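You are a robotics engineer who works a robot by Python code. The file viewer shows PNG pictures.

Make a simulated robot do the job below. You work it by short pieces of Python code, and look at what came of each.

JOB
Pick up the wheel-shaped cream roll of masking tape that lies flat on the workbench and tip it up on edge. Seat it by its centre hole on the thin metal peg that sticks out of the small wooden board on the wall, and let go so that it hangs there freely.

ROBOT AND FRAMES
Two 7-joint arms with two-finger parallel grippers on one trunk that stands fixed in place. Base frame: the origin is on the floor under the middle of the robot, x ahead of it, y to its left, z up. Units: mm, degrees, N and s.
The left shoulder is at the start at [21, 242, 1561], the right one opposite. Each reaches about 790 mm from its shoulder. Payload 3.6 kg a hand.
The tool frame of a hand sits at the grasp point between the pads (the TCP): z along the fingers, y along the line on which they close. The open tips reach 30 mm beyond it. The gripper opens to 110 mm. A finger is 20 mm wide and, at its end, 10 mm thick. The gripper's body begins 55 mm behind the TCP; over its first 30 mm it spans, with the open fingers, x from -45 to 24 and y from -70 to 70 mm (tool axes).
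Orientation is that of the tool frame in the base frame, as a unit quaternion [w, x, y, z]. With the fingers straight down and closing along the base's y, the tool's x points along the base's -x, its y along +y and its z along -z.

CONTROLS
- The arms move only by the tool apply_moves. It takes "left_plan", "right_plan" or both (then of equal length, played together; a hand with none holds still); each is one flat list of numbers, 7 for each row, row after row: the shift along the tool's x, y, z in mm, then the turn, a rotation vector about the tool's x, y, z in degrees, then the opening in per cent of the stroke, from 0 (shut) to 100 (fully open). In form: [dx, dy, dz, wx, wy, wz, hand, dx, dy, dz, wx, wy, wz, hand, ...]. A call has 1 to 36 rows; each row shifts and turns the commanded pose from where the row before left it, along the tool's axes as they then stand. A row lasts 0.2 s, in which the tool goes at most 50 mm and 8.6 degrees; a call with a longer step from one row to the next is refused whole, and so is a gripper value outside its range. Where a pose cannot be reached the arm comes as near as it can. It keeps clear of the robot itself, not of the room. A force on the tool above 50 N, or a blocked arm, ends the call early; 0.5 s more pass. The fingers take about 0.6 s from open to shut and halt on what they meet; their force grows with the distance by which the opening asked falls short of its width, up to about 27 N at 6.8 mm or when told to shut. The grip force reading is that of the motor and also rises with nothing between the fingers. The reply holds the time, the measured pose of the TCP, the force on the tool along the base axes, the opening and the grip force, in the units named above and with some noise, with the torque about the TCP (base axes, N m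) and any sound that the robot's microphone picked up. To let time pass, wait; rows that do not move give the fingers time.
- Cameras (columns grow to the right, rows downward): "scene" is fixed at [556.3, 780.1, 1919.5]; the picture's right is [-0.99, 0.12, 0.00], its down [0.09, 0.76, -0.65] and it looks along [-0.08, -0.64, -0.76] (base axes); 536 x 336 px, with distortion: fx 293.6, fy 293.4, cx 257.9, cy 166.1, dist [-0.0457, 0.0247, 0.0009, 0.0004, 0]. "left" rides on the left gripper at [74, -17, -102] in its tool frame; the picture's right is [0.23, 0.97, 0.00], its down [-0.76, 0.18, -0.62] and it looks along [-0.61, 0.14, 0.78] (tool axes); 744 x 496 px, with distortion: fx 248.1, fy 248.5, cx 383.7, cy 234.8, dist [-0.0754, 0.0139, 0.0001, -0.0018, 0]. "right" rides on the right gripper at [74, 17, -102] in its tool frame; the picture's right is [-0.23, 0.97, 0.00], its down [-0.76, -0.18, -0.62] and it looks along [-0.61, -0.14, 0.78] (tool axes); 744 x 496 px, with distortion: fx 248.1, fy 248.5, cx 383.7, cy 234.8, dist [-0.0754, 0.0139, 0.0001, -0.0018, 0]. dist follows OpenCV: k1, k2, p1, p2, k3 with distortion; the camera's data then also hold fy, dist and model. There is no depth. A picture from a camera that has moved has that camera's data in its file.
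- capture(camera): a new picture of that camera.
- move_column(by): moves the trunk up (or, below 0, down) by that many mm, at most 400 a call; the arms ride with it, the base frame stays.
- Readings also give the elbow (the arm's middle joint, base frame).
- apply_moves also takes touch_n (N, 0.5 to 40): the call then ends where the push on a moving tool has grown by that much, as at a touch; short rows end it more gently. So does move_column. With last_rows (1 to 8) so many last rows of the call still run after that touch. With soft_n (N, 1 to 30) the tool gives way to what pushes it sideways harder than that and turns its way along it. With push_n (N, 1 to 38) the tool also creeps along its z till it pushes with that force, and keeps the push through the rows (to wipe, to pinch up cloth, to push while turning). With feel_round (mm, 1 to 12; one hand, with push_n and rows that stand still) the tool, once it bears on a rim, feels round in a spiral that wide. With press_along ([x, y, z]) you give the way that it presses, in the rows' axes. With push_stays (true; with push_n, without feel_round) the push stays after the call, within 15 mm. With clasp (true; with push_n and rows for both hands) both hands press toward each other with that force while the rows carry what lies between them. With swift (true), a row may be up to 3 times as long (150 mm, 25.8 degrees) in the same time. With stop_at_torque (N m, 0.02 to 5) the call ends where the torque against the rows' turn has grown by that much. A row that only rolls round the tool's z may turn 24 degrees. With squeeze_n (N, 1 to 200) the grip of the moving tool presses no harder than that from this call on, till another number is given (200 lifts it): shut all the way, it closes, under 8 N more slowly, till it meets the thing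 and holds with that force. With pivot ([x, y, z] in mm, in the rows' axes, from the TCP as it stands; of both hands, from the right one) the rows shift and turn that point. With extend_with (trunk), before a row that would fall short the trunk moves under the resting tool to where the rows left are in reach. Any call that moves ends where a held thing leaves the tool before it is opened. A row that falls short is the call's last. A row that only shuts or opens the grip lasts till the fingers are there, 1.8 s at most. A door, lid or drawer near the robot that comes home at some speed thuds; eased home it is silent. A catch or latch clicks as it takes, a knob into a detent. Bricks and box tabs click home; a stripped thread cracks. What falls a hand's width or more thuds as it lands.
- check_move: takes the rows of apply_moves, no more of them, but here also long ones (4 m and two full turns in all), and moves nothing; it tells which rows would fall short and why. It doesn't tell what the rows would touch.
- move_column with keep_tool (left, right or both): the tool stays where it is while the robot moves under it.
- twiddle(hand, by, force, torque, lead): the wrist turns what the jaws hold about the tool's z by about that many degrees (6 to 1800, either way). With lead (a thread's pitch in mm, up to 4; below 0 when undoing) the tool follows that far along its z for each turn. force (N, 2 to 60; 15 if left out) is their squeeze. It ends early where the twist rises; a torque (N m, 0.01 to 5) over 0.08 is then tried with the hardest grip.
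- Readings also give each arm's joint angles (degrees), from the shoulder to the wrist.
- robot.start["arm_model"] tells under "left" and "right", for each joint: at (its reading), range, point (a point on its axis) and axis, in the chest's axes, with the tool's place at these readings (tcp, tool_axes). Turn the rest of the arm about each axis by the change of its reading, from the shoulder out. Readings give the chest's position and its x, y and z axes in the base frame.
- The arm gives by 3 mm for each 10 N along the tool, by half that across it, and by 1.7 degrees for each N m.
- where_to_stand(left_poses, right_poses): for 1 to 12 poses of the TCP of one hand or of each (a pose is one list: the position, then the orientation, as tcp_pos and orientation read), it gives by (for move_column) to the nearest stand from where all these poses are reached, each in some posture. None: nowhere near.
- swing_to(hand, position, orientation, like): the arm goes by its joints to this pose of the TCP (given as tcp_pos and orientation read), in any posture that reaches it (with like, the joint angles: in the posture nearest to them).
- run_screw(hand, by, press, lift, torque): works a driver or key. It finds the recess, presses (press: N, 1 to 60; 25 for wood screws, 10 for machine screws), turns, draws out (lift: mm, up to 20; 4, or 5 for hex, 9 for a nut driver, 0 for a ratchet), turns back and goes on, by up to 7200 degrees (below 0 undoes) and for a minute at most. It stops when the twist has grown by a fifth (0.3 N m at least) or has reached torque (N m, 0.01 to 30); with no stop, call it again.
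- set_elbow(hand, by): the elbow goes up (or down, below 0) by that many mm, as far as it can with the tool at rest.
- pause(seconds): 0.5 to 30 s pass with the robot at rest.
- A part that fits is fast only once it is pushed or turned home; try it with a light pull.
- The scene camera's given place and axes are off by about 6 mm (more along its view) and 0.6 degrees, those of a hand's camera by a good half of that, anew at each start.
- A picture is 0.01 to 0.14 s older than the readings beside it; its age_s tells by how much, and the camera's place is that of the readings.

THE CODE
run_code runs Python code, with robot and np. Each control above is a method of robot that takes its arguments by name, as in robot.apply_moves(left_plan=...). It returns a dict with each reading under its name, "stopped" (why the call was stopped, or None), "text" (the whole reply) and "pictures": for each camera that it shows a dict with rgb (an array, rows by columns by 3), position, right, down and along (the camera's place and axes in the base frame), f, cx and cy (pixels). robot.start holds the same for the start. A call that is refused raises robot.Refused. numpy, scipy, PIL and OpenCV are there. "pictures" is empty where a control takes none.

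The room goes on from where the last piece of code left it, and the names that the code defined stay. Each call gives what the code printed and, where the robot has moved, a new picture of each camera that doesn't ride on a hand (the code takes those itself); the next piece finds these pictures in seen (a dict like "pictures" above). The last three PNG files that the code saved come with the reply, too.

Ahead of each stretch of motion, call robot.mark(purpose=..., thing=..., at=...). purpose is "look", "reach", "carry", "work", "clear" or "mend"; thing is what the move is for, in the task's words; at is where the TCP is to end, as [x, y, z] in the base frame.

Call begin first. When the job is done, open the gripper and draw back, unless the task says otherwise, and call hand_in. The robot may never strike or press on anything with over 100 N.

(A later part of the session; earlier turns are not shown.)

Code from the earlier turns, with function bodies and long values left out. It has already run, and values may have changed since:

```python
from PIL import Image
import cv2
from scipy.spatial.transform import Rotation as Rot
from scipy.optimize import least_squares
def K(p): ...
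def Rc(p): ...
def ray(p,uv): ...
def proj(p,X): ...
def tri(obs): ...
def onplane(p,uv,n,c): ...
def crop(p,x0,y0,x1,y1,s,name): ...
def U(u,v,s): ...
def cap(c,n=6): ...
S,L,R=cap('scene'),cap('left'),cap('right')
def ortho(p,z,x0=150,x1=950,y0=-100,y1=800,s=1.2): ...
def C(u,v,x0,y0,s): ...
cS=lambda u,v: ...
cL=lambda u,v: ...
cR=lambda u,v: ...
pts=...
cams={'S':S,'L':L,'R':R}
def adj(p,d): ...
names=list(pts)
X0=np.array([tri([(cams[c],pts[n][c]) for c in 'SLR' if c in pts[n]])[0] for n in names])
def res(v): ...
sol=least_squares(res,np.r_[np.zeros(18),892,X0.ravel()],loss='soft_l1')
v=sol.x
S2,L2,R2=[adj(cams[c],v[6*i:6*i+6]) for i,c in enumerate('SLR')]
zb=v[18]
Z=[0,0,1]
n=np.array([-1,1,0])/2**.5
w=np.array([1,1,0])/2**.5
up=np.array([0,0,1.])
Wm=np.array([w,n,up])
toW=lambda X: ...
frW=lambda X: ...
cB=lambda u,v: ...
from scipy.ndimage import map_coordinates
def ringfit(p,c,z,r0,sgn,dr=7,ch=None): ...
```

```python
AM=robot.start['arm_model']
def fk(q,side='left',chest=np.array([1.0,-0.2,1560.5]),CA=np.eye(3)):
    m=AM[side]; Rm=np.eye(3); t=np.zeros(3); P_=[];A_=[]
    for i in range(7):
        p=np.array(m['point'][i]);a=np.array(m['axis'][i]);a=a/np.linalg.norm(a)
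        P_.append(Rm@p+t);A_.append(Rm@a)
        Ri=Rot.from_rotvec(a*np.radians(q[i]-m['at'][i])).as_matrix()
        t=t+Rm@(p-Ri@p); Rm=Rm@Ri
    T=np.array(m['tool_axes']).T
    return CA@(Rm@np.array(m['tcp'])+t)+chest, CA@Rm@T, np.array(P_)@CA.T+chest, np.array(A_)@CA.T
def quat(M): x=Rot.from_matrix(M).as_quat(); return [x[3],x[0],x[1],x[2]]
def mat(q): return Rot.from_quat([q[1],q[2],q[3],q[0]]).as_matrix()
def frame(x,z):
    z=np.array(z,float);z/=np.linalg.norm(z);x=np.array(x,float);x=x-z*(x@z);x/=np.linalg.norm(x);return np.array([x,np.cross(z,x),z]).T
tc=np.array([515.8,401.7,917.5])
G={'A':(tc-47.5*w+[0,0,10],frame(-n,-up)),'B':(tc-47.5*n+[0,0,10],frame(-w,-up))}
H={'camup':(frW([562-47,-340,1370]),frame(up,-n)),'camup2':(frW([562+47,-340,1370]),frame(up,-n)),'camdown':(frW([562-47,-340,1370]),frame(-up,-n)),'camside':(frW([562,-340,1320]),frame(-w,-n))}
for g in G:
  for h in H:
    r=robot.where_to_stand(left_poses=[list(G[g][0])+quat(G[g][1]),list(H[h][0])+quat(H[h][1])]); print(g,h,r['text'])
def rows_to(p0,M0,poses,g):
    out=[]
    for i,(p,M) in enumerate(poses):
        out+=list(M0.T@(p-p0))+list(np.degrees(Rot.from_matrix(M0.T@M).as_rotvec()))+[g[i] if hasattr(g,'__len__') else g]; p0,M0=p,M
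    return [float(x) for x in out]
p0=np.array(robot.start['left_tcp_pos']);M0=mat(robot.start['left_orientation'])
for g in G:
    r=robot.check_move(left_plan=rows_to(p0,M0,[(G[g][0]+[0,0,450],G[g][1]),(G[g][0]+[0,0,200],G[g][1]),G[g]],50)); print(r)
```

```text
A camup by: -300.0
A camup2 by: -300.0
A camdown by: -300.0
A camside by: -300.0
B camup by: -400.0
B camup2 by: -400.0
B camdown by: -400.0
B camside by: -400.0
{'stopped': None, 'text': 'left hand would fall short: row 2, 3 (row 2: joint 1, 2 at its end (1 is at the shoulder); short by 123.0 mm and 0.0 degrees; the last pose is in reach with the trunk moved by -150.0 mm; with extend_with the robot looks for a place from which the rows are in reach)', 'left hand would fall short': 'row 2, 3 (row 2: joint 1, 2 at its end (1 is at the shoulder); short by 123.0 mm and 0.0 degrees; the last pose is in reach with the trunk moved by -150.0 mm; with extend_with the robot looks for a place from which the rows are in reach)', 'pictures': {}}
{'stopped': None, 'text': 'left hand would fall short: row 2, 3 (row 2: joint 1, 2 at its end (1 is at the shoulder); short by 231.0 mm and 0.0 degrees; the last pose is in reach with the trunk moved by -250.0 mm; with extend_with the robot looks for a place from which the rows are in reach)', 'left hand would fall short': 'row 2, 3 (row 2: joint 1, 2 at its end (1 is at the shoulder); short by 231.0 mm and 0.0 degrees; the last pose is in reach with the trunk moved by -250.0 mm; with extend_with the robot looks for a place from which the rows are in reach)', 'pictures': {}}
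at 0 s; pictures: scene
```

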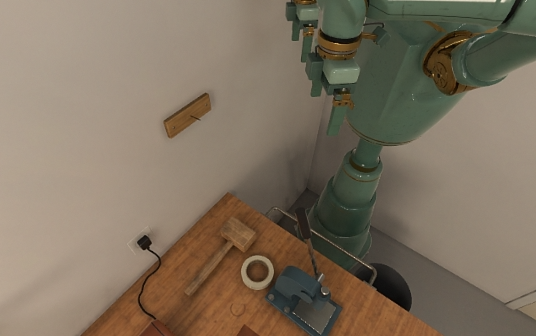

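```python
rng=np.array(AM['left']['range'])
def segd(a,b,c,d):
    s=np.linspace(0,1,25)[:,None]; A=a+(b-a)*s; u=d-c; t=np.clip((A-c)@u/(u@u),0,1)[:,None]
    return np.linalg.norm(A-(c+t*u),axis=1).min()
lev=(np.array([343.8,497,1058.6]),np.array([417.2,427.1,1328.2]))
def clear(q,chest):
    p,M,J,A=fk(q,chest=chest)
    cam=p+M@[80,-18,-108]
    return dict(up=segd(J[1],J[3],*lev),fore=min(segd(J[3],J[4],*lev),segd(J[4],J[5],*lev)),hand=segd(J[5],p,*lev),cam=segd(cam,cam+1e-3,*lev))
def ik(p,M,q0,chest,wq=.02):
    def f(q):
        pp,MM,_,_=fk(q,chest=chest)
        return np.r_[pp-p,5*np.degrees(Rot.from_matrix(M.T@MM).as_rotvec()),wq*(q-q0)]
    s=least_squares(f,np.clip(q0,rng[:,0]+.01,rng[:,1]-.01),bounds=(rng[:,0],rng[:,1]),max_nfev=60)
    return s.x,np.linalg.norm(s.fun[:6])
rs=np.random.RandomState(0)
ch=np.array([1,0,1560.5-280])
for nm,(p,M) in list(G.items())+[('A2',(G['A'][0],frame(n,-up)))]+list(H.items()):
    print(nm); sols=[]
    for i in range(14):
        q,e=ik(p,M,rs.uniform(rng[:,0],rng[:,1])*.7,ch)
        if e<1: sols.append(q)
    for q in sorted(sols,key=lambda q:(q[5]>0,q[1])): print(' ',q.round(0),toW(fk(q,chest=ch)[2][3]).round(0),{k:int(x) for k,x in clear(q,ch).items()})
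```

```text
] [ 465.  174. 1141.] {'up': 158, 'fore': 58, 'hand': 156, 'cam': 261}
  [  86.   49. -116.   77. -106.   72.  -38.] [ 497.  153. 1253.] {'up': 147, 'fore': 36, 'hand': 156, 'cam': 261}
B
  [ 69. -11.  81.  50. -42. -97.  35.] [ 370.  -73. 1174.] {'up': 260, 'fore': 190, 'hand': 207, 'cam': 247}
  [ 78. -11. 102.  50. -65. -85.  29.] [ 378.  -80. 1208.] {'up': 250, 'fore': 187, 'hand': 207, 'cam': 247}
  [  57.   -6.   51.   50.   -7. -113.   50.] [ 372.  -44. 1128.] {'up': 252, 'fore': 186, 'hand': 207, 'cam': 247}
  [  56.   -4.   46.   50.   -0. -115.   53.] [ 374.  -37. 1122.] {'up': 248, 'fore': 184, 'hand': 207, 'cam': 247}
  [  51.    2.   28.   50.   21. -121.   64.] [ 385.  -10. 1105.] {'up': 230, 'fore': 174, 'hand': 207, 'cam': 247}
  [  49.    6.   19.   50.   32. -123.   69.] [ 393.    7. 1100.] {'up': 217, 'fore': 165, 'hand': 207, 'cam': 247}
  [  49.   21.  -15.   50.   66. -120.   83.] [ 428.   59. 1108.] {'up': 169, 'fore': 122, 'hand': 207, 'cam': 247}
  [  55.   31.  -44.   50.   86. -109.   87.] [ 456.   87. 1139.] {'up': 139, 'fore': 85, 'hand': 207, 'cam': 247}
  [ 73.  37. -89.  50. 111. -87.  84.] [ 482.   93. 1201.] {'up': 119, 'fore': 53, 'hand': 207, 'cam': 247}
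  [ 72. -11.  88.  50.  75.  93. 157.] [ 372.  -77. 1186.] {'up': 257, 'fore': 190, 'hand': 207, 'cam': 247}
  [ 87.  -7. 125.  50.  48.  72. 166.] [ 395.  -74. 1246.] {'up': 226, 'fore': 177, 'hand': 207, 'cam': 247}
A2
  [  35.    2.   22.   77.   45. -144.  -11.] [ 344.   29. 1043.] {'up': 263, 'fore': 150, 'hand': 156, 'cam': 110}
  [  97.   43. -137.   77.  124.  -60.   -4.] [ 497.  126. 1291.] {'up': 139, 'fore': 38, 'hand': 156, 'cam': 110}
  [  47.   46.  -51.   77.   96. -108.   11.] [ 463.  173. 1136.] {'up': 158, 'fore': 60, 'hand': 156, 'cam': 110}
  [ 56.  49. -66.  77. 100. -99.  10.] [ 476.  176. 1166.] {'up': 156, 'fore': 49, 'hand': 156, 'cam': 110}
  [ 57.  50. -67.  77. 100. -98.  10.] [ 477.  176. 1168.] {'up': 155, 'fore': 49, 'hand': 156, 'cam': 110}
  [ 61.  51. -75.  77. 103. -94.   9.] [ 482.  175. 1183.] {'up': 155, 'fore': 45, 'hand': 156, 'cam': 110}
  [  79.   51. -104.   77.  110.  -79.    5.] [ 495.  163. 1233.] {'up': 150, 'fore': 37, 'hand': 156, 'cam': 110}
  [ 85. -19. 115.  77.  67.  75.  56.] [ 343. -112. 1245.] {'up': 290, 'fore': 156, 'hand': 156, 'cam': 110}
  [ 97. -11. 136.  77.  54.  57.  65.] [ 375.  -93. 1298.] {'up': 245, 'fore': 153, 'hand': 156, 'cam': 110}
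  [  42.   42.  -40.   77. -164.  115.  115.] [ 450.  166. 1114.] {'up': 162, 'fore': 70, 'hand': 156, 'cam': 110}
  [  63.   51.  -78.   77. -132.   92.  133.] [ 484.  174. 1187.] {'up': 154, 'fore': 44, 'hand': 156, 'cam': 110}
camup
  [  62.  -18.   24.   92.   67. -103.  172.] [ 319. -101. 1162.] {'up': 318, 'fore': 181, 'hand': 181, 'cam': 275}
  [  65.   30.  -33.   92.   83.  -49. -172.] [ 472.   71. 1188.] {'up': 124, 'fore': 101, 'hand': 182, 'cam': 275}
  [ 112.   45. -105.   92.  -40.   -0.  -35.] [ 487.  138. 1363.] {'up': 173, 'fore': 91, 'hand': 181, 'cam': 275}
  [ 112.   45. -105.   92.  -14.   -0.  -61.] [ 487.  138. 1362.] {'up': 173, 'fore': 91, 'hand': 181, 'cam': 275}
  [ 112.   45. -105.   92.   -6.   -0.  -68.] [ 487.  138. 1362.] {'up': 173, 'fore': 91, 'hand': 181, 'cam': 275}
  [  75.   39.  -50.   92. -113.   35.   -8.] [ 490.  103. 1231.] {'up': 119, 'fore': 79, 'hand': 181, 'cam': 275}
  [ 112.   45. -105.   92.  113.    0.  172.] [ 487.  138. 1363.] {'up': 173, 'fore': 91, 'hand': 181, 'cam': 275}
  [ 112.   45. -105.   92.  148.    0.  137.] [ 487.  138. 1363.] {'up': 173, 'fore': 91, 'hand': 181, 'cam': 275}
  [ 112.   45. -105.   92.  156.    0.  129.] [ 487.  138. 1362.] {'up': 173, 'fore': 91, 'hand': 181, 'cam': 275}
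  [ 112.   45. -105.   92.  164.    0.  121.] [ 487.  138. 1362.] {'up': 173, 'fore': 91, 'hand': 181, 'cam': 275}
  [ 112.   45. -105.   92.  164.    0.  121.] [ 487.  138. 1362.] {'up': 173, 'fore': 91, 'hand': 181, 'cam': 275}
  [ 112.   45. -105.   92.  164.    0.  121.] [ 487.  138. 1362.] {'up': 173, 'fore': 91, 'hand': 181, 'cam': 275}
  [101.  46. -89.  92. -97.  10.  10.] [ 495.  135. 1325.] {'up': 156, 'fore': 79, 'hand': 181, 'cam': 275}
camup2
  [ 127.   29. -147.   68.  -99.  -39.   70.] [ 452.   86. 1430.] {'up': 193, 'fore': 103, 'hand': 162, 'cam': 269}
  [ 76.  33. -42.  68. 112. -44. 158.] [ 484.   74. 1236.] {'up': 115, 'fore': 58, 'hand': 162, 'cam': 269}
  [ 124.   33. -138.   68. -112.  -33.   72.] [ 463.   96. 1413.] {'up': 182, 'fore': 92, 'hand': 162, 'cam': 269}
  [ 120.   36. -130.   68. -123.  -29.   77.] [ 471.  103. 1399.] {'up': 173, 'fore': 82, 'hand': 162, 'cam': 269}
  [ 81.  37. -55.  68. 122. -37. 152.] [ 491.   89. 1258.] {'up': 117, 'fore': 46, 'hand': 162, 'cam': 269}
  [ 116.   38. -120.   68. -139.  -25.   85.] [ 478.  108. 1380.] {'up': 164, 'fore': 70, 'hand': 162, 'cam': 269}
  [ 83. -19.  58.  68. 164. 107. -99.] [ 344. -113. 1259.] {'up': 287, 'fore': 159, 'hand': 162, 'cam': 269}
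  [  68.   19.  -13.   68. -121.   64.  -52.] [ 454.   21. 1195.] {'up': 145, 'fore': 104, 'hand': 162, 'cam': 269}
  [100.  42. -90.  68. -26.  23. -70.] [ 492.  111. 1324.] {'up': 141, 'fore': 42, 'hand': 162, 'cam': 269}
camdown
  [ 58.  -4.   8.  92.  73. -89.  -2.] [ 368.  -55. 1139.] {'up': 259, 'fore': 177, 'hand': 182, 'cam': 261}
  [ 58.  14. -11.  92.  79. -70.   4.] [ 427.   10. 1145.] {'up': 179, 'fore': 154, 'hand': 181, 'cam': 261}
  [ 60.  18. -17.  92.  80. -64.   5.] [ 442.   28. 1154.] {'up': 159, 'fore': 140, 'hand': 182, 'cam': 261}
  [ 112.   45. -105.   92.   -4.   -0.  109.] [ 487.  138. 1362.] {'up': 173, 'fore': 91, 'hand': 181, 'cam': 261}
  [ 112.   45. -105.   92.   41.   -0.   64.] [ 487.  138. 1362.] {'up': 173, 'fore': 91, 'hand': 181, 'cam': 261}
  [ 110.   45. -103.   92.   85.   -1.   20.] [ 488.  138. 1359.] {'up': 171, 'fore': 90, 'hand': 181, 'cam': 261}
  [ -48.  145.   42.   92.  -75.  -23. -150.] [ 451.  122. 1444.] {'up': 219, 'fore': 133, 'hand': 182, 'cam': 261}
  [  62.   25.  -25.   92. -129.   56.  157.] [ 459.   51. 1170.] {'up': 137, 'fore': 118, 'hand': 181, 'cam': 261}
  [ 112.   45. -105.   92.  121.    0.  -16.] [ 487.  138. 1363.] {'up': 173, 'fore': 92, 'hand': 181, 'cam': 261}
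  [ 112.   45. -105.   92. -164.    0.  -91.] [ 487.  138. 1362.] {'up': 173, 'fore': 91, 'hand': 182, 'cam': 261}
  [ 111.   45. -105.   92. -104.    0. -151.] [ 487.  138. 1361.] {'up': 173, 'fore': 91, 'hand': 182, 'cam': 261}
  [  97.   46.  -84.   92.  -99.   13. -172.] [ 496.  133. 1313.] {'up': 151, 'fore': 77, 'hand': 182, 'cam': 261}
camside
  [  67.  -23.   43.   83.   63. -107.   65.] [ 309. -114. 1183.] {'up': 328, 'fore': 161, 'hand': 161, 'cam': 265}
  [  67.  -23.   43.   83.   63. -107.   65.] [ 309. -114. 1183.] {'up': 328, 'fore': 161, 'hand': 161, 'cam': 265}
  [  67.  -23.   43.   83.   63. -107.   65.] [ 309. -114. 1183.] {'up': 328, 'fore': 161, 'hand': 161, 'cam': 265}
  [ 60. -13.  27.  83.  71. -97.  71.] [ 340.  -82. 1148.] {'up': 295, 'fore': 161, 'hand': 161, 'cam': 265}
  [ 56.  18. -12.  83.  86. -62.  79.] [ 434.   33. 1136.] {'up': 167, 'fore': 135, 'hand': 161, 'cam': 265}
  [ 62.  31. -33.  83.  94. -43.  79.] [ 470.   81. 1173.] {'up': 126, 'fore': 90, 'hand': 161, 'cam': 265}
  [ 66.  36. -41.  83.  98. -36.  78.] [ 480.   96. 1192.] {'up': 121, 'fore': 76, 'hand': 161, 'cam': 265}
  [ 66.  36. -41.  83.  98. -36.  78.] [ 480.   96. 1192.] {'up': 121, 'fore': 76, 'hand': 161, 'cam': 265}
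  [ 91.  46. -84.  83. 141. -11.  45.] [ 497.  130. 1288.] {'up': 141, 'fore': 55, 'hand': 161, 'cam': 265}
  [-54. 147.  36.  83. -82. -34. -48.] [ 460.  101. 1421.] {'up': 190, 'fore': 93, 'hand': 161, 'cam': 265}
  [-54. 147.  36.  83. -82. -34. -48.] [ 460.  101. 1421.] {'up': 190, 'fore': 93, 'hand': 161, 'cam': 265}
  [  73.   41.  -55.   83.  -89.   27. -119.] [ 490.  113. 1224.] {'up': 122, 'fore': 63, 'hand': 161, 'cam': 265}
  [  75.   42.  -59.   83.  -85.   24. -120.] [ 492.  117. 1232.] {'up': 124, 'fore': 61, 'hand': 161, 'cam': 265}
at 0 s; pictures: none, as the robot has not moved
```

```python
Mf=frame([0,0,-1],[1,0,0])
for z in (1560,1400,1280,1150,1000):
    print(z,[(x,robot.where_to_stand(left_poses=[[x,242,z]+quat(Mf)])['by']) for x in (760,800,830,870,950)])
q0=np.array(robot.start['left_joint angles']); ch0=np.array([1,-.2,1560.5])
Mg=frame([-1,0,0],-up); pg=tc+[0,-46.7,9]
for dz in (-250,-300):
  ch=ch0+[0,0,dz]
  for seed in ([40,0,25,70,30,-130,30],[45,-10,50,70,0,-120,20]):
    qg,e=ik(pg,Mg,np.array(seed,float),ch); print(dz,'grasp',qg.round(0),round(e,2),toW(fk(qg,chest=ch)[2][3]).round(0),{k:int(x) for k,x in clear(qg,ch).items()})
    qa,e=ik(pg+[0,0,150],Mg,qg,ch); print(' above',qa.round(0),round(e,2),toW(fk(qa,chest=ch)[2][3]).round(0),{k:int(x) for k,x in clear(qa,ch).items()}, 'min on lowering',min(min(clear(qa,ch0+[0,0,d]).values()) for d in np.linspace(0,dz,15)))
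    for t in np.linspace(0,1,7):
        q=q0+(qa-q0)*t; p,M,J,A=fk(q); print('    ',p.round(0),M[:,2].round(2),int(min(clear(q,ch0).values())))
```

```text
1560 [(760, 0.0), (800, None), (830, None), (870, None), (950, None)]
1400 [(760, -200.0), (800, None), (830, None), (870, None), (950, None)]
1280 [(760, -400.0), (800, -400.0), (830, -500.0), (870, None), (950, None)]
1150 [(760, -500.0), (800, -600.0), (830, -600.0), (870, -600.0), (950, None)]
1000 [(760, -500.0), (800, -600.0), (830, -600.0), (870, -600.0), (950, None)]
-250 grasp [  40.    2.   22.   62.   31. -126.   24.] 0.0 [ 357.   13. 1091.] {'up': 251, 'fore': 169, 'hand': 188, 'cam': 181}
 above [  57.  -11.   40.   76.   24. -155.   28.] 0.01 [ 351.  -64. 1162.] {'up': 275, 'fore': 135, 'hand': 136, 'cam': 132} min on lowering 92.0032792871769
     [ 373.  337. 1573.] [ 0.  0. -1.] 264
     [ 384.  479. 1611.] [ 0.36  0.07 -0.93] 289
     [ 373.  604. 1585.] [ 0.54  0.18 -0.82] 315
     [ 374.  670. 1494.] [ 0.53  0.24 -0.81] 297
     [ 412.  642. 1382.] [ 0.42  0.17 -0.89] 216
     [ 473.  522. 1313.] [ 0.23  0.04 -0.97] 96
     [ 516.  355. 1326.] [ 0.  0. -1.] 122
-250 grasp [  47.   -9.   44.   62.    4. -117.    7.] 0.0 [ 337.  -34. 1114.] {'up': 281, 'fore': 181, 'hand': 188, 'cam': 181}
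 above [  63.  -16.   52.   76.   -1. -140.   10.] 0.0 [ 338.  -88. 1188.] {'up': 292, 'fore': 136, 'hand': 136, 'cam': 132} min on lowering 92.0030140986316
     [ 373.  337. 1573.] [ 0.  0. -1.] 264
     [ 392.  483. 1630.] [ 0.44  0.09 -0.89] 307
     [ 376.  623. 1621.] [ 0.65  0.25 -0.72] 354
     [ 367.  705. 1526.] [ 0.63  0.36 -0.69] 335
     [ 405.  679. 1395.] [ 0.48  0.28 -0.83] 217
     [ 472.  544. 1313.] [ 0.27  0.08 -0.96] 98
     [ 516.  355. 1326.] [ 0.  0. -1.] 122
-300 grasp [  44.   -2.   27.   69.   32. -138.   27.] 0.0 [ 353.   -9. 1054.] {'up': 265, 'fore': 179, 'hand': 188, 'cam': 181}
 above [  65.  -13.   44.   76.   22. -163.   30.] 0.01 [ 354.  -83. 1148.] {'up': 283, 'fore': 136, 'hand': 136, 'cam': 132} min on lowering 92.21469196492151
     [ 373.  337. 1573.] [ 0.  0. -1.] 264
     [ 381.  481. 1621.] [ 0.38  0.09 -0.92] 299
     [ 366.  610. 1603.] [ 0.56  0.21 -0.8 ] 334
     [ 366.  678. 1514.] [ 0.56  0.27 -0.79] 316
     [ 409.  648. 1406.] [ 0.44  0.18 -0.88] 220
     [ 475.  524. 1348.] [ 0.24  0.03 -0.97] 114
     [ 516.  355. 1376.] [ 0.  0. -1.] 131
-300 grasp [  51.  -11.   46.   69.    4. -127.    8.] 0.0 [ 335.  -53. 1081.] {'up': 296, 'fore': 185, 'hand': 188, 'cam': 181}
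 above [  70.  -17.   54.   76.   -3. -147.   12.] 0.0 [ 343.  -99. 1170.] {'up': 296, 'fore': 136, 'hand': 136, 'cam': 132} min on lowering 92.21449362018339
     [ 373.  337. 1573.] [ 0.  0. -1.] 264
     [ 389.  485. 1637.] [ 0.46  0.1  -0.88] 315
     [ 368.  628. 1634.] [ 0.66  0.27 -0.7 ] 368
     [ 359.  710. 1542.] [ 0.63  0.38 -0.68] 343
     [ 402.  681. 1416.] [ 0.49  0.29 -0.82] 214
     [ 475.  542. 1347.] [ 0.28  0.07 -0.96] 122
     [ 516.  355. 1376.] [ 0.  0. -1.] 131
at 0 s; pictures: scene
```

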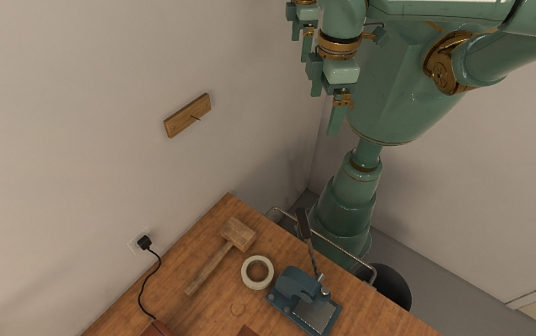

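```python
def swing_eval(qa,q0=q0,ch=ch0,N=15):
    ps=[];cl=[]
    for t in np.linspace(0,1,N):
        q=q0+(qa-q0)*t; ps.append(fk(q,chest=ch)[0]); cl.append(min(clear(q,ch).values()))
    ps=np.array(ps); a,b=ps[0],ps[-1]; u=b-a; tt=np.clip((ps-a)@u/(u@u),0,1)[:,None]
    return np.linalg.norm(ps-a-tt*u,axis=1).max(), min(a[2],b[2])-ps[:,2].min(), min(cl), np.linalg.norm(np.diff(ps,axis=0),axis=1).sum()
out=[]
for phi in (195,225,255):
  u=frW([np.cos(np.radians(phi)),np.sin(np.radians(phi)),0]); M=frame(np.cross(-u,-up),-up)
  for pos in [tc+46.7*u+[0,0,450],np.array([440,290,1380.]),np.array([380,280,1380.])]:
    for seed in ([45,0,25,75,30,-150,30],[60,-15,50,76,0,-140,10],[50,25,-15,76,70,-150,60],[45,0,25,75,150,150,130],[60,-15,50,76,120,140,110],[50,20,-10,76,160,150,130],[120,10,-140,76,140,-60,30],[120,0,140,76,-100,-60,-30],[120,0,140,76,50,60,100]):
        q,e=ik(pos,M,np.array(seed,float),ch0)
        if e<1:
            ev=swing_eval(q); out.append((ev[0],phi,pos.round(0),q.round(0),toW(fk(q)[2][3]).round(0),np.round(ev)))
for o in sorted(out,key=lambda o:o[0])[:40]: print(*o[1:])
```

```text
225 [ 380.  280. 1380.] [ 135.   47. -147.  118.  129.  -71.   70.] [ 462.  186. 1704.] [151.  13. 115. 501.]
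195 [ 380.  280. 1380.] [ 135.   47. -147.  118.  129.  -71.   40.] [ 462.  186. 1704.] [151.  13. 115. 501.]
255 [ 380.  280. 1380.] [ 135.   47. -147.  118.  129.  -71.  100.] [ 462.  186. 1704.] [151.  13. 115. 501.]
195 [ 440.  290. 1380.] [ 131.   40. -147.  102.  137.  -70.   28.] [ 464.  145. 1704.] [159.  27.  90. 545.]
225 [ 440.  290. 1380.] [ 131.   40. -147.  102.  137.  -70.   58.] [ 464.  145. 1704.] [159.  27.  90. 545.]
255 [ 440.  290. 1380.] [ 131.   40. -147.  102.  137.  -70.   88.] [ 464.  145. 1704.] [159.  27.  90. 545.]
255 [ 380.  280. 1380.] [  63.   57.  -55.  118.  134. -136.  136.] [ 486.  207. 1490.] [165.   4. 108. 437.]
225 [ 380.  280. 1380.] [  61.   56.  -52.  118.  135. -140.  108.] [ 484.  204. 1482.] [165.   4. 108. 437.]
195 [ 380.  280. 1380.] [  58.   55.  -49.  118.  137. -143.   81.] [ 482.  202. 1473.] [165.   4. 109. 436.]
195 [ 492.  361. 1368.] [ 123.   41. -147.   83.  142.  -74.   12.] [ 477.  140. 1674.] [172.  52.  41. 592.]
225 [ 516.  355. 1368.] [ 120.   37. -147.   76.  147.  -75.   39.] [ 475.  113. 1671.] [181.  64.  31. 625.]
255 [ 440.  290. 1380.] [  65.   50.  -54.  102.  131. -140.  129.] [ 488.  169. 1483.] [187.  11.  65. 493.]
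225 [ 440.  290. 1380.] [  63.   49.  -51.  102.  132. -143.  101.] [ 486.  166. 1475.] [187.  11.  65. 493.]
195 [ 440.  290. 1380.] [  61.   48.  -48.  102.  134. -148.   74.] [ 484.  163. 1467.] [187.  11.  66. 493.]
255 [ 539.  361. 1368.] [ 117.   33. -147.   67.  152.  -77.   65.] [ 475.   91. 1661.] [191.  80.  17. 662.]
195 [ 492.  361. 1368.] [  57.   42.  -35.   83.  125. -154.   58.] [ 477.  144. 1449.] [206.  10.  38. 542.]
225 [ 516.  355. 1368.] [  60.   38.  -36.   76.  120. -152.   83.] [ 477.  118. 1453.] [222.  16.  50. 585.]
255 [ 539.  361. 1368.] [  62.   33.  -32.   67.  112. -152.  106.] [ 473.   91. 1456.] [240.  22.  70. 633.]
195 [ 492.  361. 1368.] [  62.  -15.   46.   83.   19. -164.   -4.] [ 341.  -86. 1437.] [329.  22.  70. 826.]
225 [ 516.  355. 1368.] [  63.  -12.   42.   76.   25. -164.   32.] [ 354.  -78. 1439.] [334.  27.  88. 846.]
195 [ 492.  361. 1368.] [  64.  -17.   50.   83.    8. -156.  -13.] [ 337.  -93. 1446.] [343.  22.  71. 860.]
255 [ 539.  361. 1368.] [  66.   -9.   42.   67.   20. -155.   58.] [ 373.  -70. 1452.] [354.  31. 108. 904.]
195 [ 492.  361. 1368.] [ 55.  40. -31.  83. 164. 162.  99.] [ 473.  137. 1439.] [ 370.    1.   96. 1033.]
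225 [ 516.  355. 1368.] [  68.  -17.   53.   76.   -2. -146.   12.] [ 343.  -97. 1463.] [371.  28.  90. 942.]
195 [ 492.  361. 1368.] [ 55.  40. -30.  83. 162. 163.  97.] [ 472.  135. 1437.] [ 372.    1.   96. 1040.]
225 [ 516.  355. 1368.] [ 58.  35. -30.  76. 159. 161. 125.] [ 471.  109. 1442.] [ 390.    5.  111. 1082.]
225 [ 516.  355. 1368.] [ 57.  35. -28.  76. 155. 164. 122.] [ 469.  106. 1439.] [ 394.    5.  109. 1095.]
255 [ 539.  361. 1368.] [  72.  -14.   57.   67.   -9. -138.   39.] [ 359.  -92. 1482.] [ 400.   35.  104. 1032.]
255 [ 539.  361. 1368.] [ 60.  29. -24.  67. 147. 163. 146.] [ 465.   77. 1443.] [ 422.    9.  123. 1166.]
255 [ 539.  361. 1368.] [ 59.  29. -23.  67. 145. 164. 144.] [ 463.   75. 1442.] [ 424.    9.  123. 1173.]
225 [ 516.  355. 1368.] [ 71. -19.  59.  76.  61. 139.  78.] [ 338. -104. 1477.] [ 512.   17.   88. 1570.]
255 [ 539.  361. 1368.] [ 68. -11.  49.  67.  67. 147. 110.] [ 366.  -81. 1465.] [ 514.   17.  108. 1554.]
195 [ 492.  361. 1368.] [ 74. -23.  67.  83.  58. 133.  46.] [ 323. -117. 1492.] [ 517.   15.   81. 1588.]
255 [ 539.  361. 1368.] [ 113.  -10.  136.   67. -109.  -77.   13.] [ 371.  -75. 1661.] [ 658.  125.   72. 2000.]
255 [ 440.  290. 1380.] [ 131.  -23.  147.  102. -111.  -61.   -0.] [ 278.  -89. 1733.] [ 660.  124.   22. 2052.]
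225 [ 440.  290. 1380.] [ 131.  -23.  147.  102. -111.  -61.  -30.] [ 278.  -89. 1733.] [ 660.  124.   22. 2052.]
195 [ 440.  290. 1380.] [ 131.  -23.  147.  102. -111.  -61.  -60.] [ 278.  -89. 1733.] [ 660.  124.   22. 2052.]
225 [ 516.  355. 1368.] [ 117.  -12.  138.   76. -111.  -72.  -22.] [ 356.  -78. 1680.] [ 663.  123.   61. 2019.]
195 [ 492.  361. 1368.] [ 121.  -11.  141.   83. -114.  -67.  -57.] [ 352.  -70. 1699.] [ 676.  124.   39. 2054.]
255 [ 440.  290. 1380.] [130. -23. 147. 102.  36.  61. 147.] [ 278.  -89. 1733.] [ 685.  100.   17. 2226.]
at 0 s; pictures: none, as the robot has not moved
```

```python
def handpts(p,M,op=110):
    pts=[[x,y,z] for x in(-45,24) for y in(-70,0,70) for z in(-55,-85)]+[[x,s*(op/2+10),z] for x in(-10,10) for s in(-1,1) for z in(30,-10)]+[[95,-20,-110],[74,-17,-90]]
    return np.array(pts)@M.T+p
def handclear(p,M,op=110):
    A=handpts(p,M,op);c,d=lev;u=d-c;t=np.clip((A-c)@u/(u@u),0,1)[:,None];return np.linalg.norm(A-c-t*u,axis=1).min()
for pos in ([430,300,1450],[445,300,1450],[445,300,1420],[460,310,1450]):
  for seed in ([75,50,-65,100,130,-140,100],[62,48,-48,100,134,-150,100]):
    q,e=ik(np.array(pos,float),Mg,np.array(seed,float),ch0)
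    print(pos,q.round(0),round(e,2),toW(fk(q)[2][3]).round(0),np.round(swing_eval(q)),min(handclear(*fk(q0+(q-q0)*t)[:2]) for t in np.linspace(0,1,30)).round())
```

```text
[430, 300, 1450] [  82.   54.  -65.  103.  144. -140.  101.] 0.0 [ 497.  181. 1546.] [174.  24. 113. 447.] 64.0
[430, 300, 1450] [  76.   52.  -57.  103.  148. -150.  109.] 0.01 [ 496.  174. 1527.] [175.  23. 113. 446.] 66.0
[445, 300, 1450] [  82.   52.  -65.   99.  143. -141.  100.] 0.0 [ 498.  169. 1545.] [180.  27. 105. 466.] 56.0
[445, 300, 1450] [  77.   50.  -56.   99.  147. -151.  107.] 0.01 [ 496.  162. 1526.] [180.  27. 105. 465.] 59.0
[445, 300, 1420] [  76.   52.  -62.  100.  137. -138.   97.] 0.0 [ 496.  172. 1524.] [183.  18.  86. 475.] 36.0
[445, 300, 1420] [  69.   50.  -52.  100.  141. -150.  105.] 0.0 [ 492.  163. 1501.] [184.  18.  86. 475.] 37.0
[460, 310, 1450] [  82.   51.  -64.   94.  142. -142.   97.] 0.0 [ 498.  163. 1543.] [186.  30.  97. 481.] 52.0
[460, 310, 1450] [  76.   49.  -56.   94.  146. -152.  105.] 0.0 [ 496.  155. 1524.] [187.  29.  98. 480.] 56.0
at 0 s; pictures: none, as the robot has not moved
```

```python
pos=np.array([445,300,1470.])
q,e=ik(pos,Mg,np.array([80,51,-60,99,145,-146,104.]),ch0); print(q,swing_eval(q))
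robot.mark(purpose='reach',thing='roll of masking tape',at=[float(x) for x in pg])
def show(r):
    global last; last=r
    print(r['text'])
    q=np.array(r['left_joint angles']); 
    print('room tcp',toW(r['left_tcp_pos']),'elbow',toW(r['left_elbow']),{k:int(x) for k,x in clear(q,np.array(r['chest position'])).items()})
r=robot.swing_to(hand='left',position=list(pos),orientation=quat(Mg),like=[float(x) for x in q]); show(r)
L1=cap('left'); Image.fromarray(L1['rgb']).resize((1488,992),Image.LANCZOS).save('a.png')
```

```text
[  83.57   51.17  -62.71   97.49  148.73 -147.75  105.08] (np.float64(176.93529003039356), np.float64(33.0643184038654), np.float64(118.29150947520748), np.float64(460.8845905027436))
clock: 3.9
left_tcp_pos: [444.5, 300.1, 1470.0]
left_orientation: [-0.001, 0.0, 1.0, -0.001]
left_wrist_force: [-1.4, 0.1, -0.1]
left_ft_torque: [-0.02, -0.01, -0.01]
left_gripper_width: 110.2
left_grasp_force: 0.1
left_joint angles: [86.4, 51.9, -66.4, 97.5, 147.3, -143.6, 102.0]
left_elbow: [235.2, 470.9, 1558.2]
right_tcp_pos: [349.5, 22.8, 1538.5]
right_orientation: [0.0, 0.001, 1.0, 0.0]
right_wrist_force: [0.2, -0.4, -0.9]
right_ft_torque: [0.01, -0.01, -0.04]
right_gripper_width: 110.2
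right_grasp_force: 0.1
right_joint angles: [142.0, 2.7, -118.8, 93.9, -60.7, 84.7, -136.8]
right_elbow: [222.1, -229.1, 1797.1]
trunk travel left (down, up): [-674.0, 89.0]
chest position: [1.1, -0.3, 1560.0]
chest axes: [[1.0, 0.0, -0.0023], [0.0, 1.0, -0.0002], [0.0023, 0.0002, 1.0]]
room tcp [ 526.51 -102.11 1470.  ] elbow [ 499.29  166.67 1558.2 ] {'up': 297, 'fore': 282, 'hand': 194, 'cam': 295}
at 4 s; pictures: scene, a.png
```

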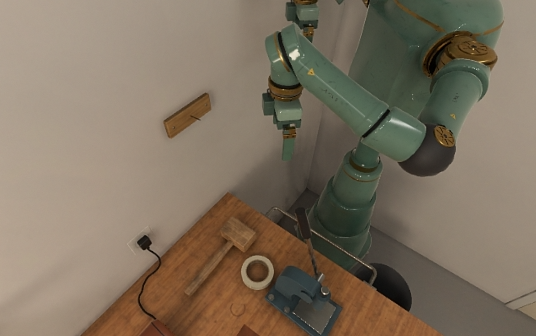

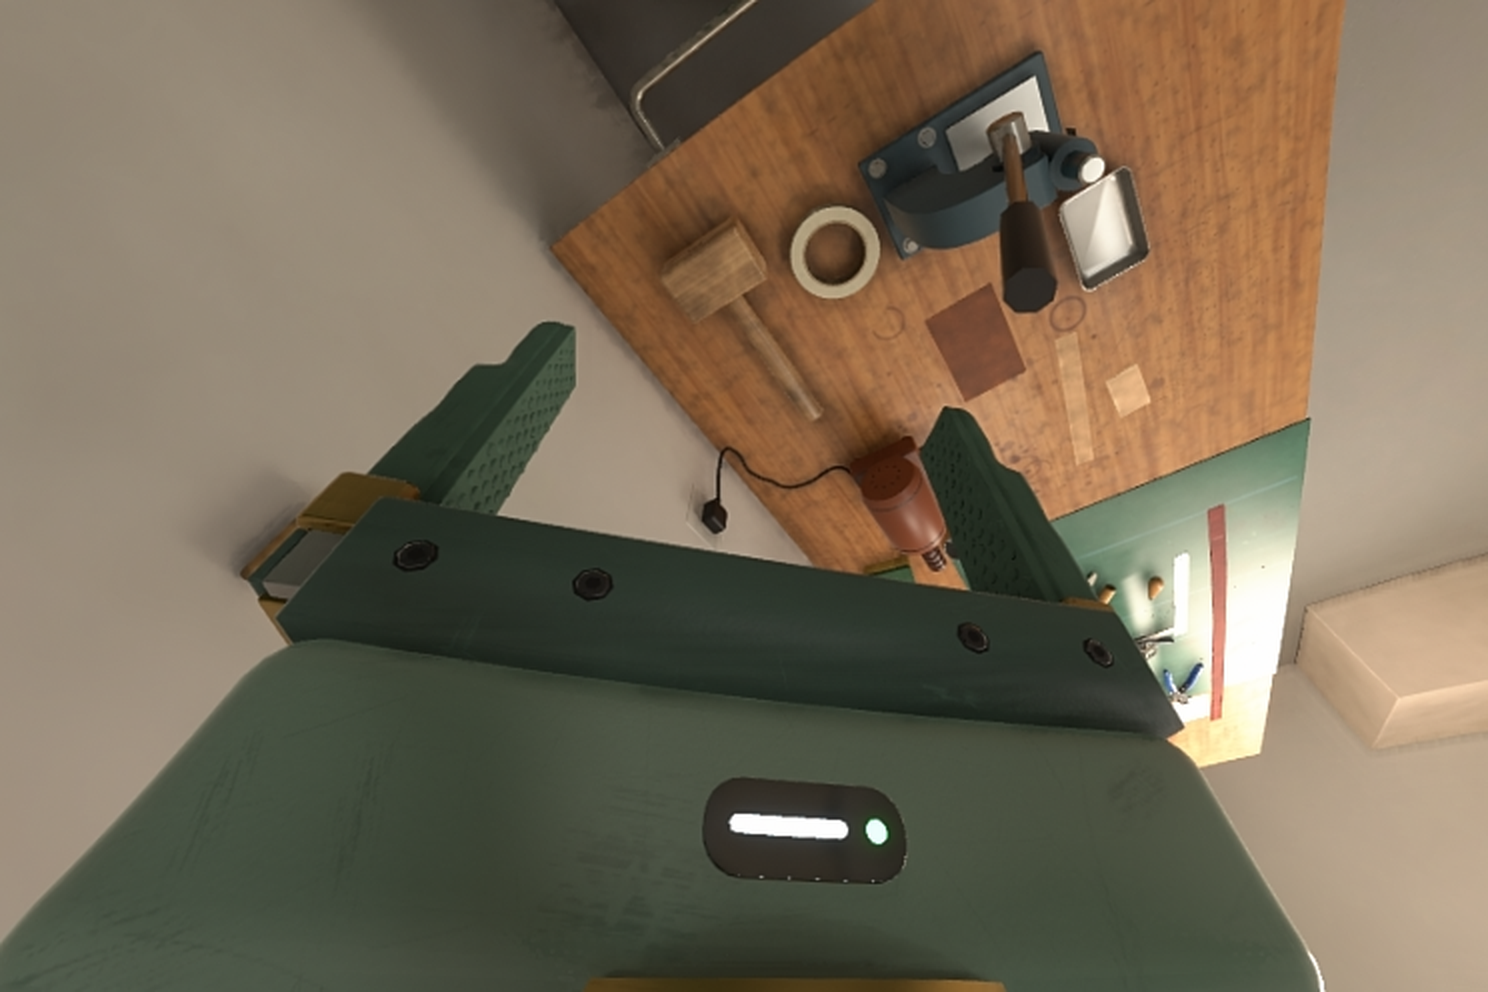

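```python
from scipy.spatial.transform import Slerp
cmd=[np.array([445,300,1470.]),Mg.copy()]
def ease(N): 
    t=np.arange(1,N+1)/N; return .35*t+.65*(1-np.cos(np.pi*t))/2
def line(p1,M1,N):
    p0,M0=cmd; sl=Slerp([0,1],Rot.from_matrix([M0,M1]))
    return [(p0+(p1-p0)*s,sl(min(s,1)).as_matrix()) for s in ease(N)]
def go(poses,g,**kw):
    rows=rows_to(cmd[0],cmd[1],poses,g)
    r=robot.apply_moves(left_plan=rows,**kw)
    if r['stopped']: cmd[:]=[np.array(r['left_tcp_pos']),mat(r['left_orientation'])]
    else: cmd[:]=[poses[-1][0].copy(),poses[-1][1].copy()]
    show(r); return r
def chk(poses,g=50):
    t=robot.check_move(left_plan=rows_to(cmd[0],cmd[1],poses,g))['text']; print(t); return t
ps=line(np.array([498,322,1270.]),Mg,8)
t=chk(ps)
if 'fall short' not in t: go(ps,np.linspace(92,38,8))
```

```text
every row is in reach
clock: 6.1
left_tcp_pos: [497.8, 321.5, 1269.9]
left_orientation: [0.0, 0.0, 1.0, -0.002]
left_wrist_force: [0.0, 0.1, 0.0]
left_ft_torque: [-0.02, 0.0, -0.01]
left_gripper_width: 42.1
left_grasp_force: 0.1
left_joint angles: [57.1, 43.4, -55.2, 81.1, 105.3, -118.4, 69.0]
left_elbow: [231.7, 439.3, 1444.0]
right_tcp_pos: [349.5, 22.9, 1538.6]
right_orientation: [0.001, 0.0, 1.0, 0.0]
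right_wrist_force: [0.7, 0.3, 0.6]
right_ft_torque: [0.04, -0.01, 0.02]
right_gripper_width: 110.2
right_grasp_force: 0.1
right_joint angles: [142.0, 2.7, -118.8, 93.9, -60.7, 84.7, -136.8]
right_elbow: [222.1, -229.1, 1797.1]
left joints allow a turn about the tool's z of: [250.0, -100.0]
trunk travel left (down, up): [-674.0, 89.0]
chest position: [1.0, -0.2, 1560.2]
chest axes: [[1.0, 0.0, -0.0023], [0.0, 1.0, -0.0002], [0.0023, 0.0002, 1.0]]
room tcp [ 579.33 -124.66 1269.9 ] elbow [ 474.47  146.8  1444.  ] {'up': 216, 'fore': 130, 'hand': 133, 'cam': 133}
at 6 s; pictures: scene
```

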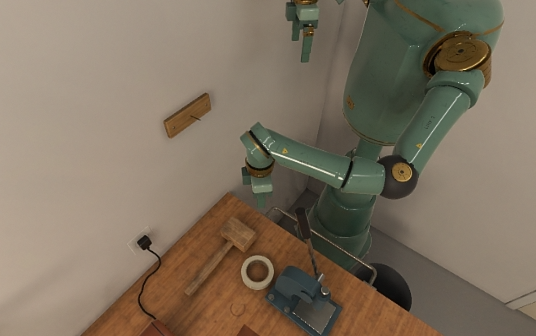

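```python
qn=np.array(last['left_joint angles'])
for seed in ([45,25,-20,81,80,-135,60],[40,8,5,81,50,-145,45],[42,-5,25,81,25,-145,30]):
    q,e=ik(cmd[0],Mg,np.array(seed,float),ch0); print(q.round(0),fk(q)[2][3].round(0),min(clear(q,ch0+[0,0,d])['fore'] for d in np.linspace(0,-220,15)))
print(min(clear(qn,ch0+[0,0,d])['fore'] for d in np.linspace(0,-220,15)))
r=robot.set_elbow(hand='left',by=-115); show(r)
qn=np.array(last['left_joint angles']);print(min(clear(qn,ch0+[0,0,d])['fore'] for d in np.linspace(0,-220,15)))
```

```text
[  43.   30.  -26.   81.   99. -144.   75.] [ 228.  388. 1378.] 75.29159885181242
[  43.   -6.   24.   81.   50. -163.   48.] [ 251.  219. 1350.] 129.6168569128056
[  46.  -13.   33.   81.   28. -151.   30.] [ 259.  189. 1365.] 132.13101112794413
53.23804919023501
clock: 7.6
left_tcp_pos: [498.1, 321.3, 1270.2]
left_orientation: [0.0, -0.001, 1.0, -0.002]
left_wrist_force: [-0.6, 0.4, 0.0]
left_ft_torque: [-0.02, 0.01, -0.01]
left_gripper_width: 42.1
left_grasp_force: 0.0
left_joint angles: [39.8, 19.9, -10.0, 81.1, 97.4, -162.1, 79.8]
left_elbow: [229.3, 342.6, 1352.5]
left hand out of reach, approached as far as the arm can: row 1
right_tcp_pos: [349.6, 22.9, 1538.6]
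right_orientation: [0.0, 0.0, 1.0, 0.0]
right_wrist_force: [-0.2, -0.7, 0.9]
right_ft_torque: [0.03, 0.0, -0.01]
right_gripper_width: 110.2
right_grasp_force: 0.0
right_joint angles: [142.0, 2.7, -118.8, 93.9, -60.7, 84.8, -136.9]
right_elbow: [222.1, -229.1, 1797.1]
trunk travel left (down, up): [-674.0, 89.0]
chest position: [1.9, 1.6, 1559.8]
chest axes: [[1.0, 0.0001, -0.0024], [-0.0001, 1.0, -0.0002], [0.0024, 0.0002, 1.0]]
room tcp [ 579.4  -125.02 1270.2 ] elbow [ 404.39   80.12 1352.5 ] {'up': 203, 'fore': 119, 'hand': 132, 'cam': 132}
94.75641060472077
at 8 s; pictures: scene
```

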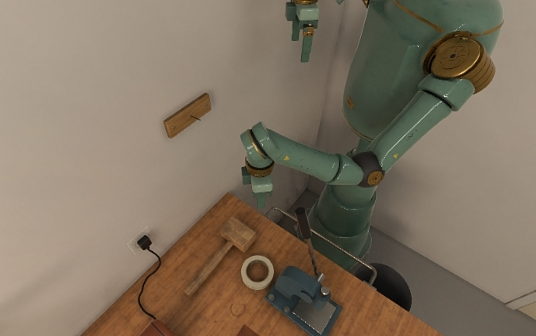

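```python
for z in (1560,1460,1360,1300):
    print(z,[(x,robot.where_to_stand(left_poses=[[x,242,z]+quat(Mf)])['by']) for x in (766,772,778,784,790,796)])
```

```text
1560 [(766, 0.0), (772, 0.0), (778, 0.0), (784, None), (790, None), (796, None)]
1460 [(766, -100.0), (772, -100.0), (778, -100.0), (784, -100.0), (790, None), (796, None)]
1360 [(766, -300.0), (772, -300.0), (778, -300.0), (784, -300.0), (790, -300.0), (796, -300.0)]
1300 [(766, -400.0), (772, -400.0), (778, -400.0), (784, -400.0), (790, -400.0), (796, -400.0)]
at 8 s; pictures: scene
```

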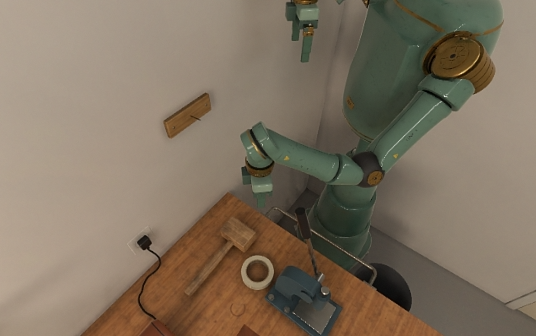

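```python
r=robot.move_column(by=-130); print(r['chest position'],r['chest axes'],toW(r['right_elbow']),r['left_elbow'],r['stopped'])
if not r['stopped'] and toW(r['right_elbow'])[1]>-324 and clear(np.array(r['left_joint angles']),np.array(r['chest position'])+[0,0,-20])['fore']>80:
    r=robot.move_column(by=-70)
show(r); print(toW(r['right_elbow']))
L3=cap('left'); Image.fromarray(L3['rgb']).resize((1488,992),Image.LANCZOS).save('a.png')
```

```text
[1.2, -0.7, 1549.3] [[1.0, 0.0001, -0.0024], [-0.0001, 1.0, -0.0003], [0.0024, 0.0003, 1.0]] [   0.71 -335.03 1776.1 ] [228.0, 373.1, 1354.5] the arm was blocked (no touch is felt); the commanded pose is now the measured one
clock: 8.6
left_tcp_pos: [498.3, 320.9, 1257.0]
left_orientation: [0.0, -0.001, 1.0, 0.0]
left_wrist_force: [0.0, 0.4, 0.2]
left_ft_torque: [0.0, 0.06, 0.01]
left_gripper_width: 42.1
left_grasp_force: 0.1
left_joint angles: [41.2, 26.3, -19.4, 81.2, 97.4, -150.0, 76.1]
left_elbow: [228.0, 373.1, 1354.5]
right_tcp_pos: [347.3, 23.3, 1525.9]
right_orientation: [0.001, 0.001, 1.0, 0.0]
right_wrist_force: [1.0, -0.4, 0.1]
right_ft_torque: [0.01, -0.01, 0.01]
right_gripper_width: 110.2
right_grasp_force: 0.0
right_joint angles: [138.6, 4.3, -114.9, 94.0, -66.3, 87.7, -134.6]
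right_elbow: [237.4, -236.4, 1776.1]
the right forearm leant on something, up to 17 N
trunk travel left (down, up): [-662.0, 101.0]
chest position: [1.2, -0.7, 1549.3]
chest axes: [[1.0, 0.0001, -0.0024], [-0.0001, 1.0, -0.0003], [0.0024, 0.0003, 1.0]]
stops so far: 1
stopped: the arm was blocked (no touch is felt); the commanded pose is now the measured one
room tcp [ 579.26 -125.44 1257.  ] elbow [ 425.04  102.6  1354.5 ] {'up': 198, 'fore': 108, 'hand': 134, 'cam': 131}
[   0.71 -335.03 1776.1 ]
at 9 s; pictures: scene, a.png
```

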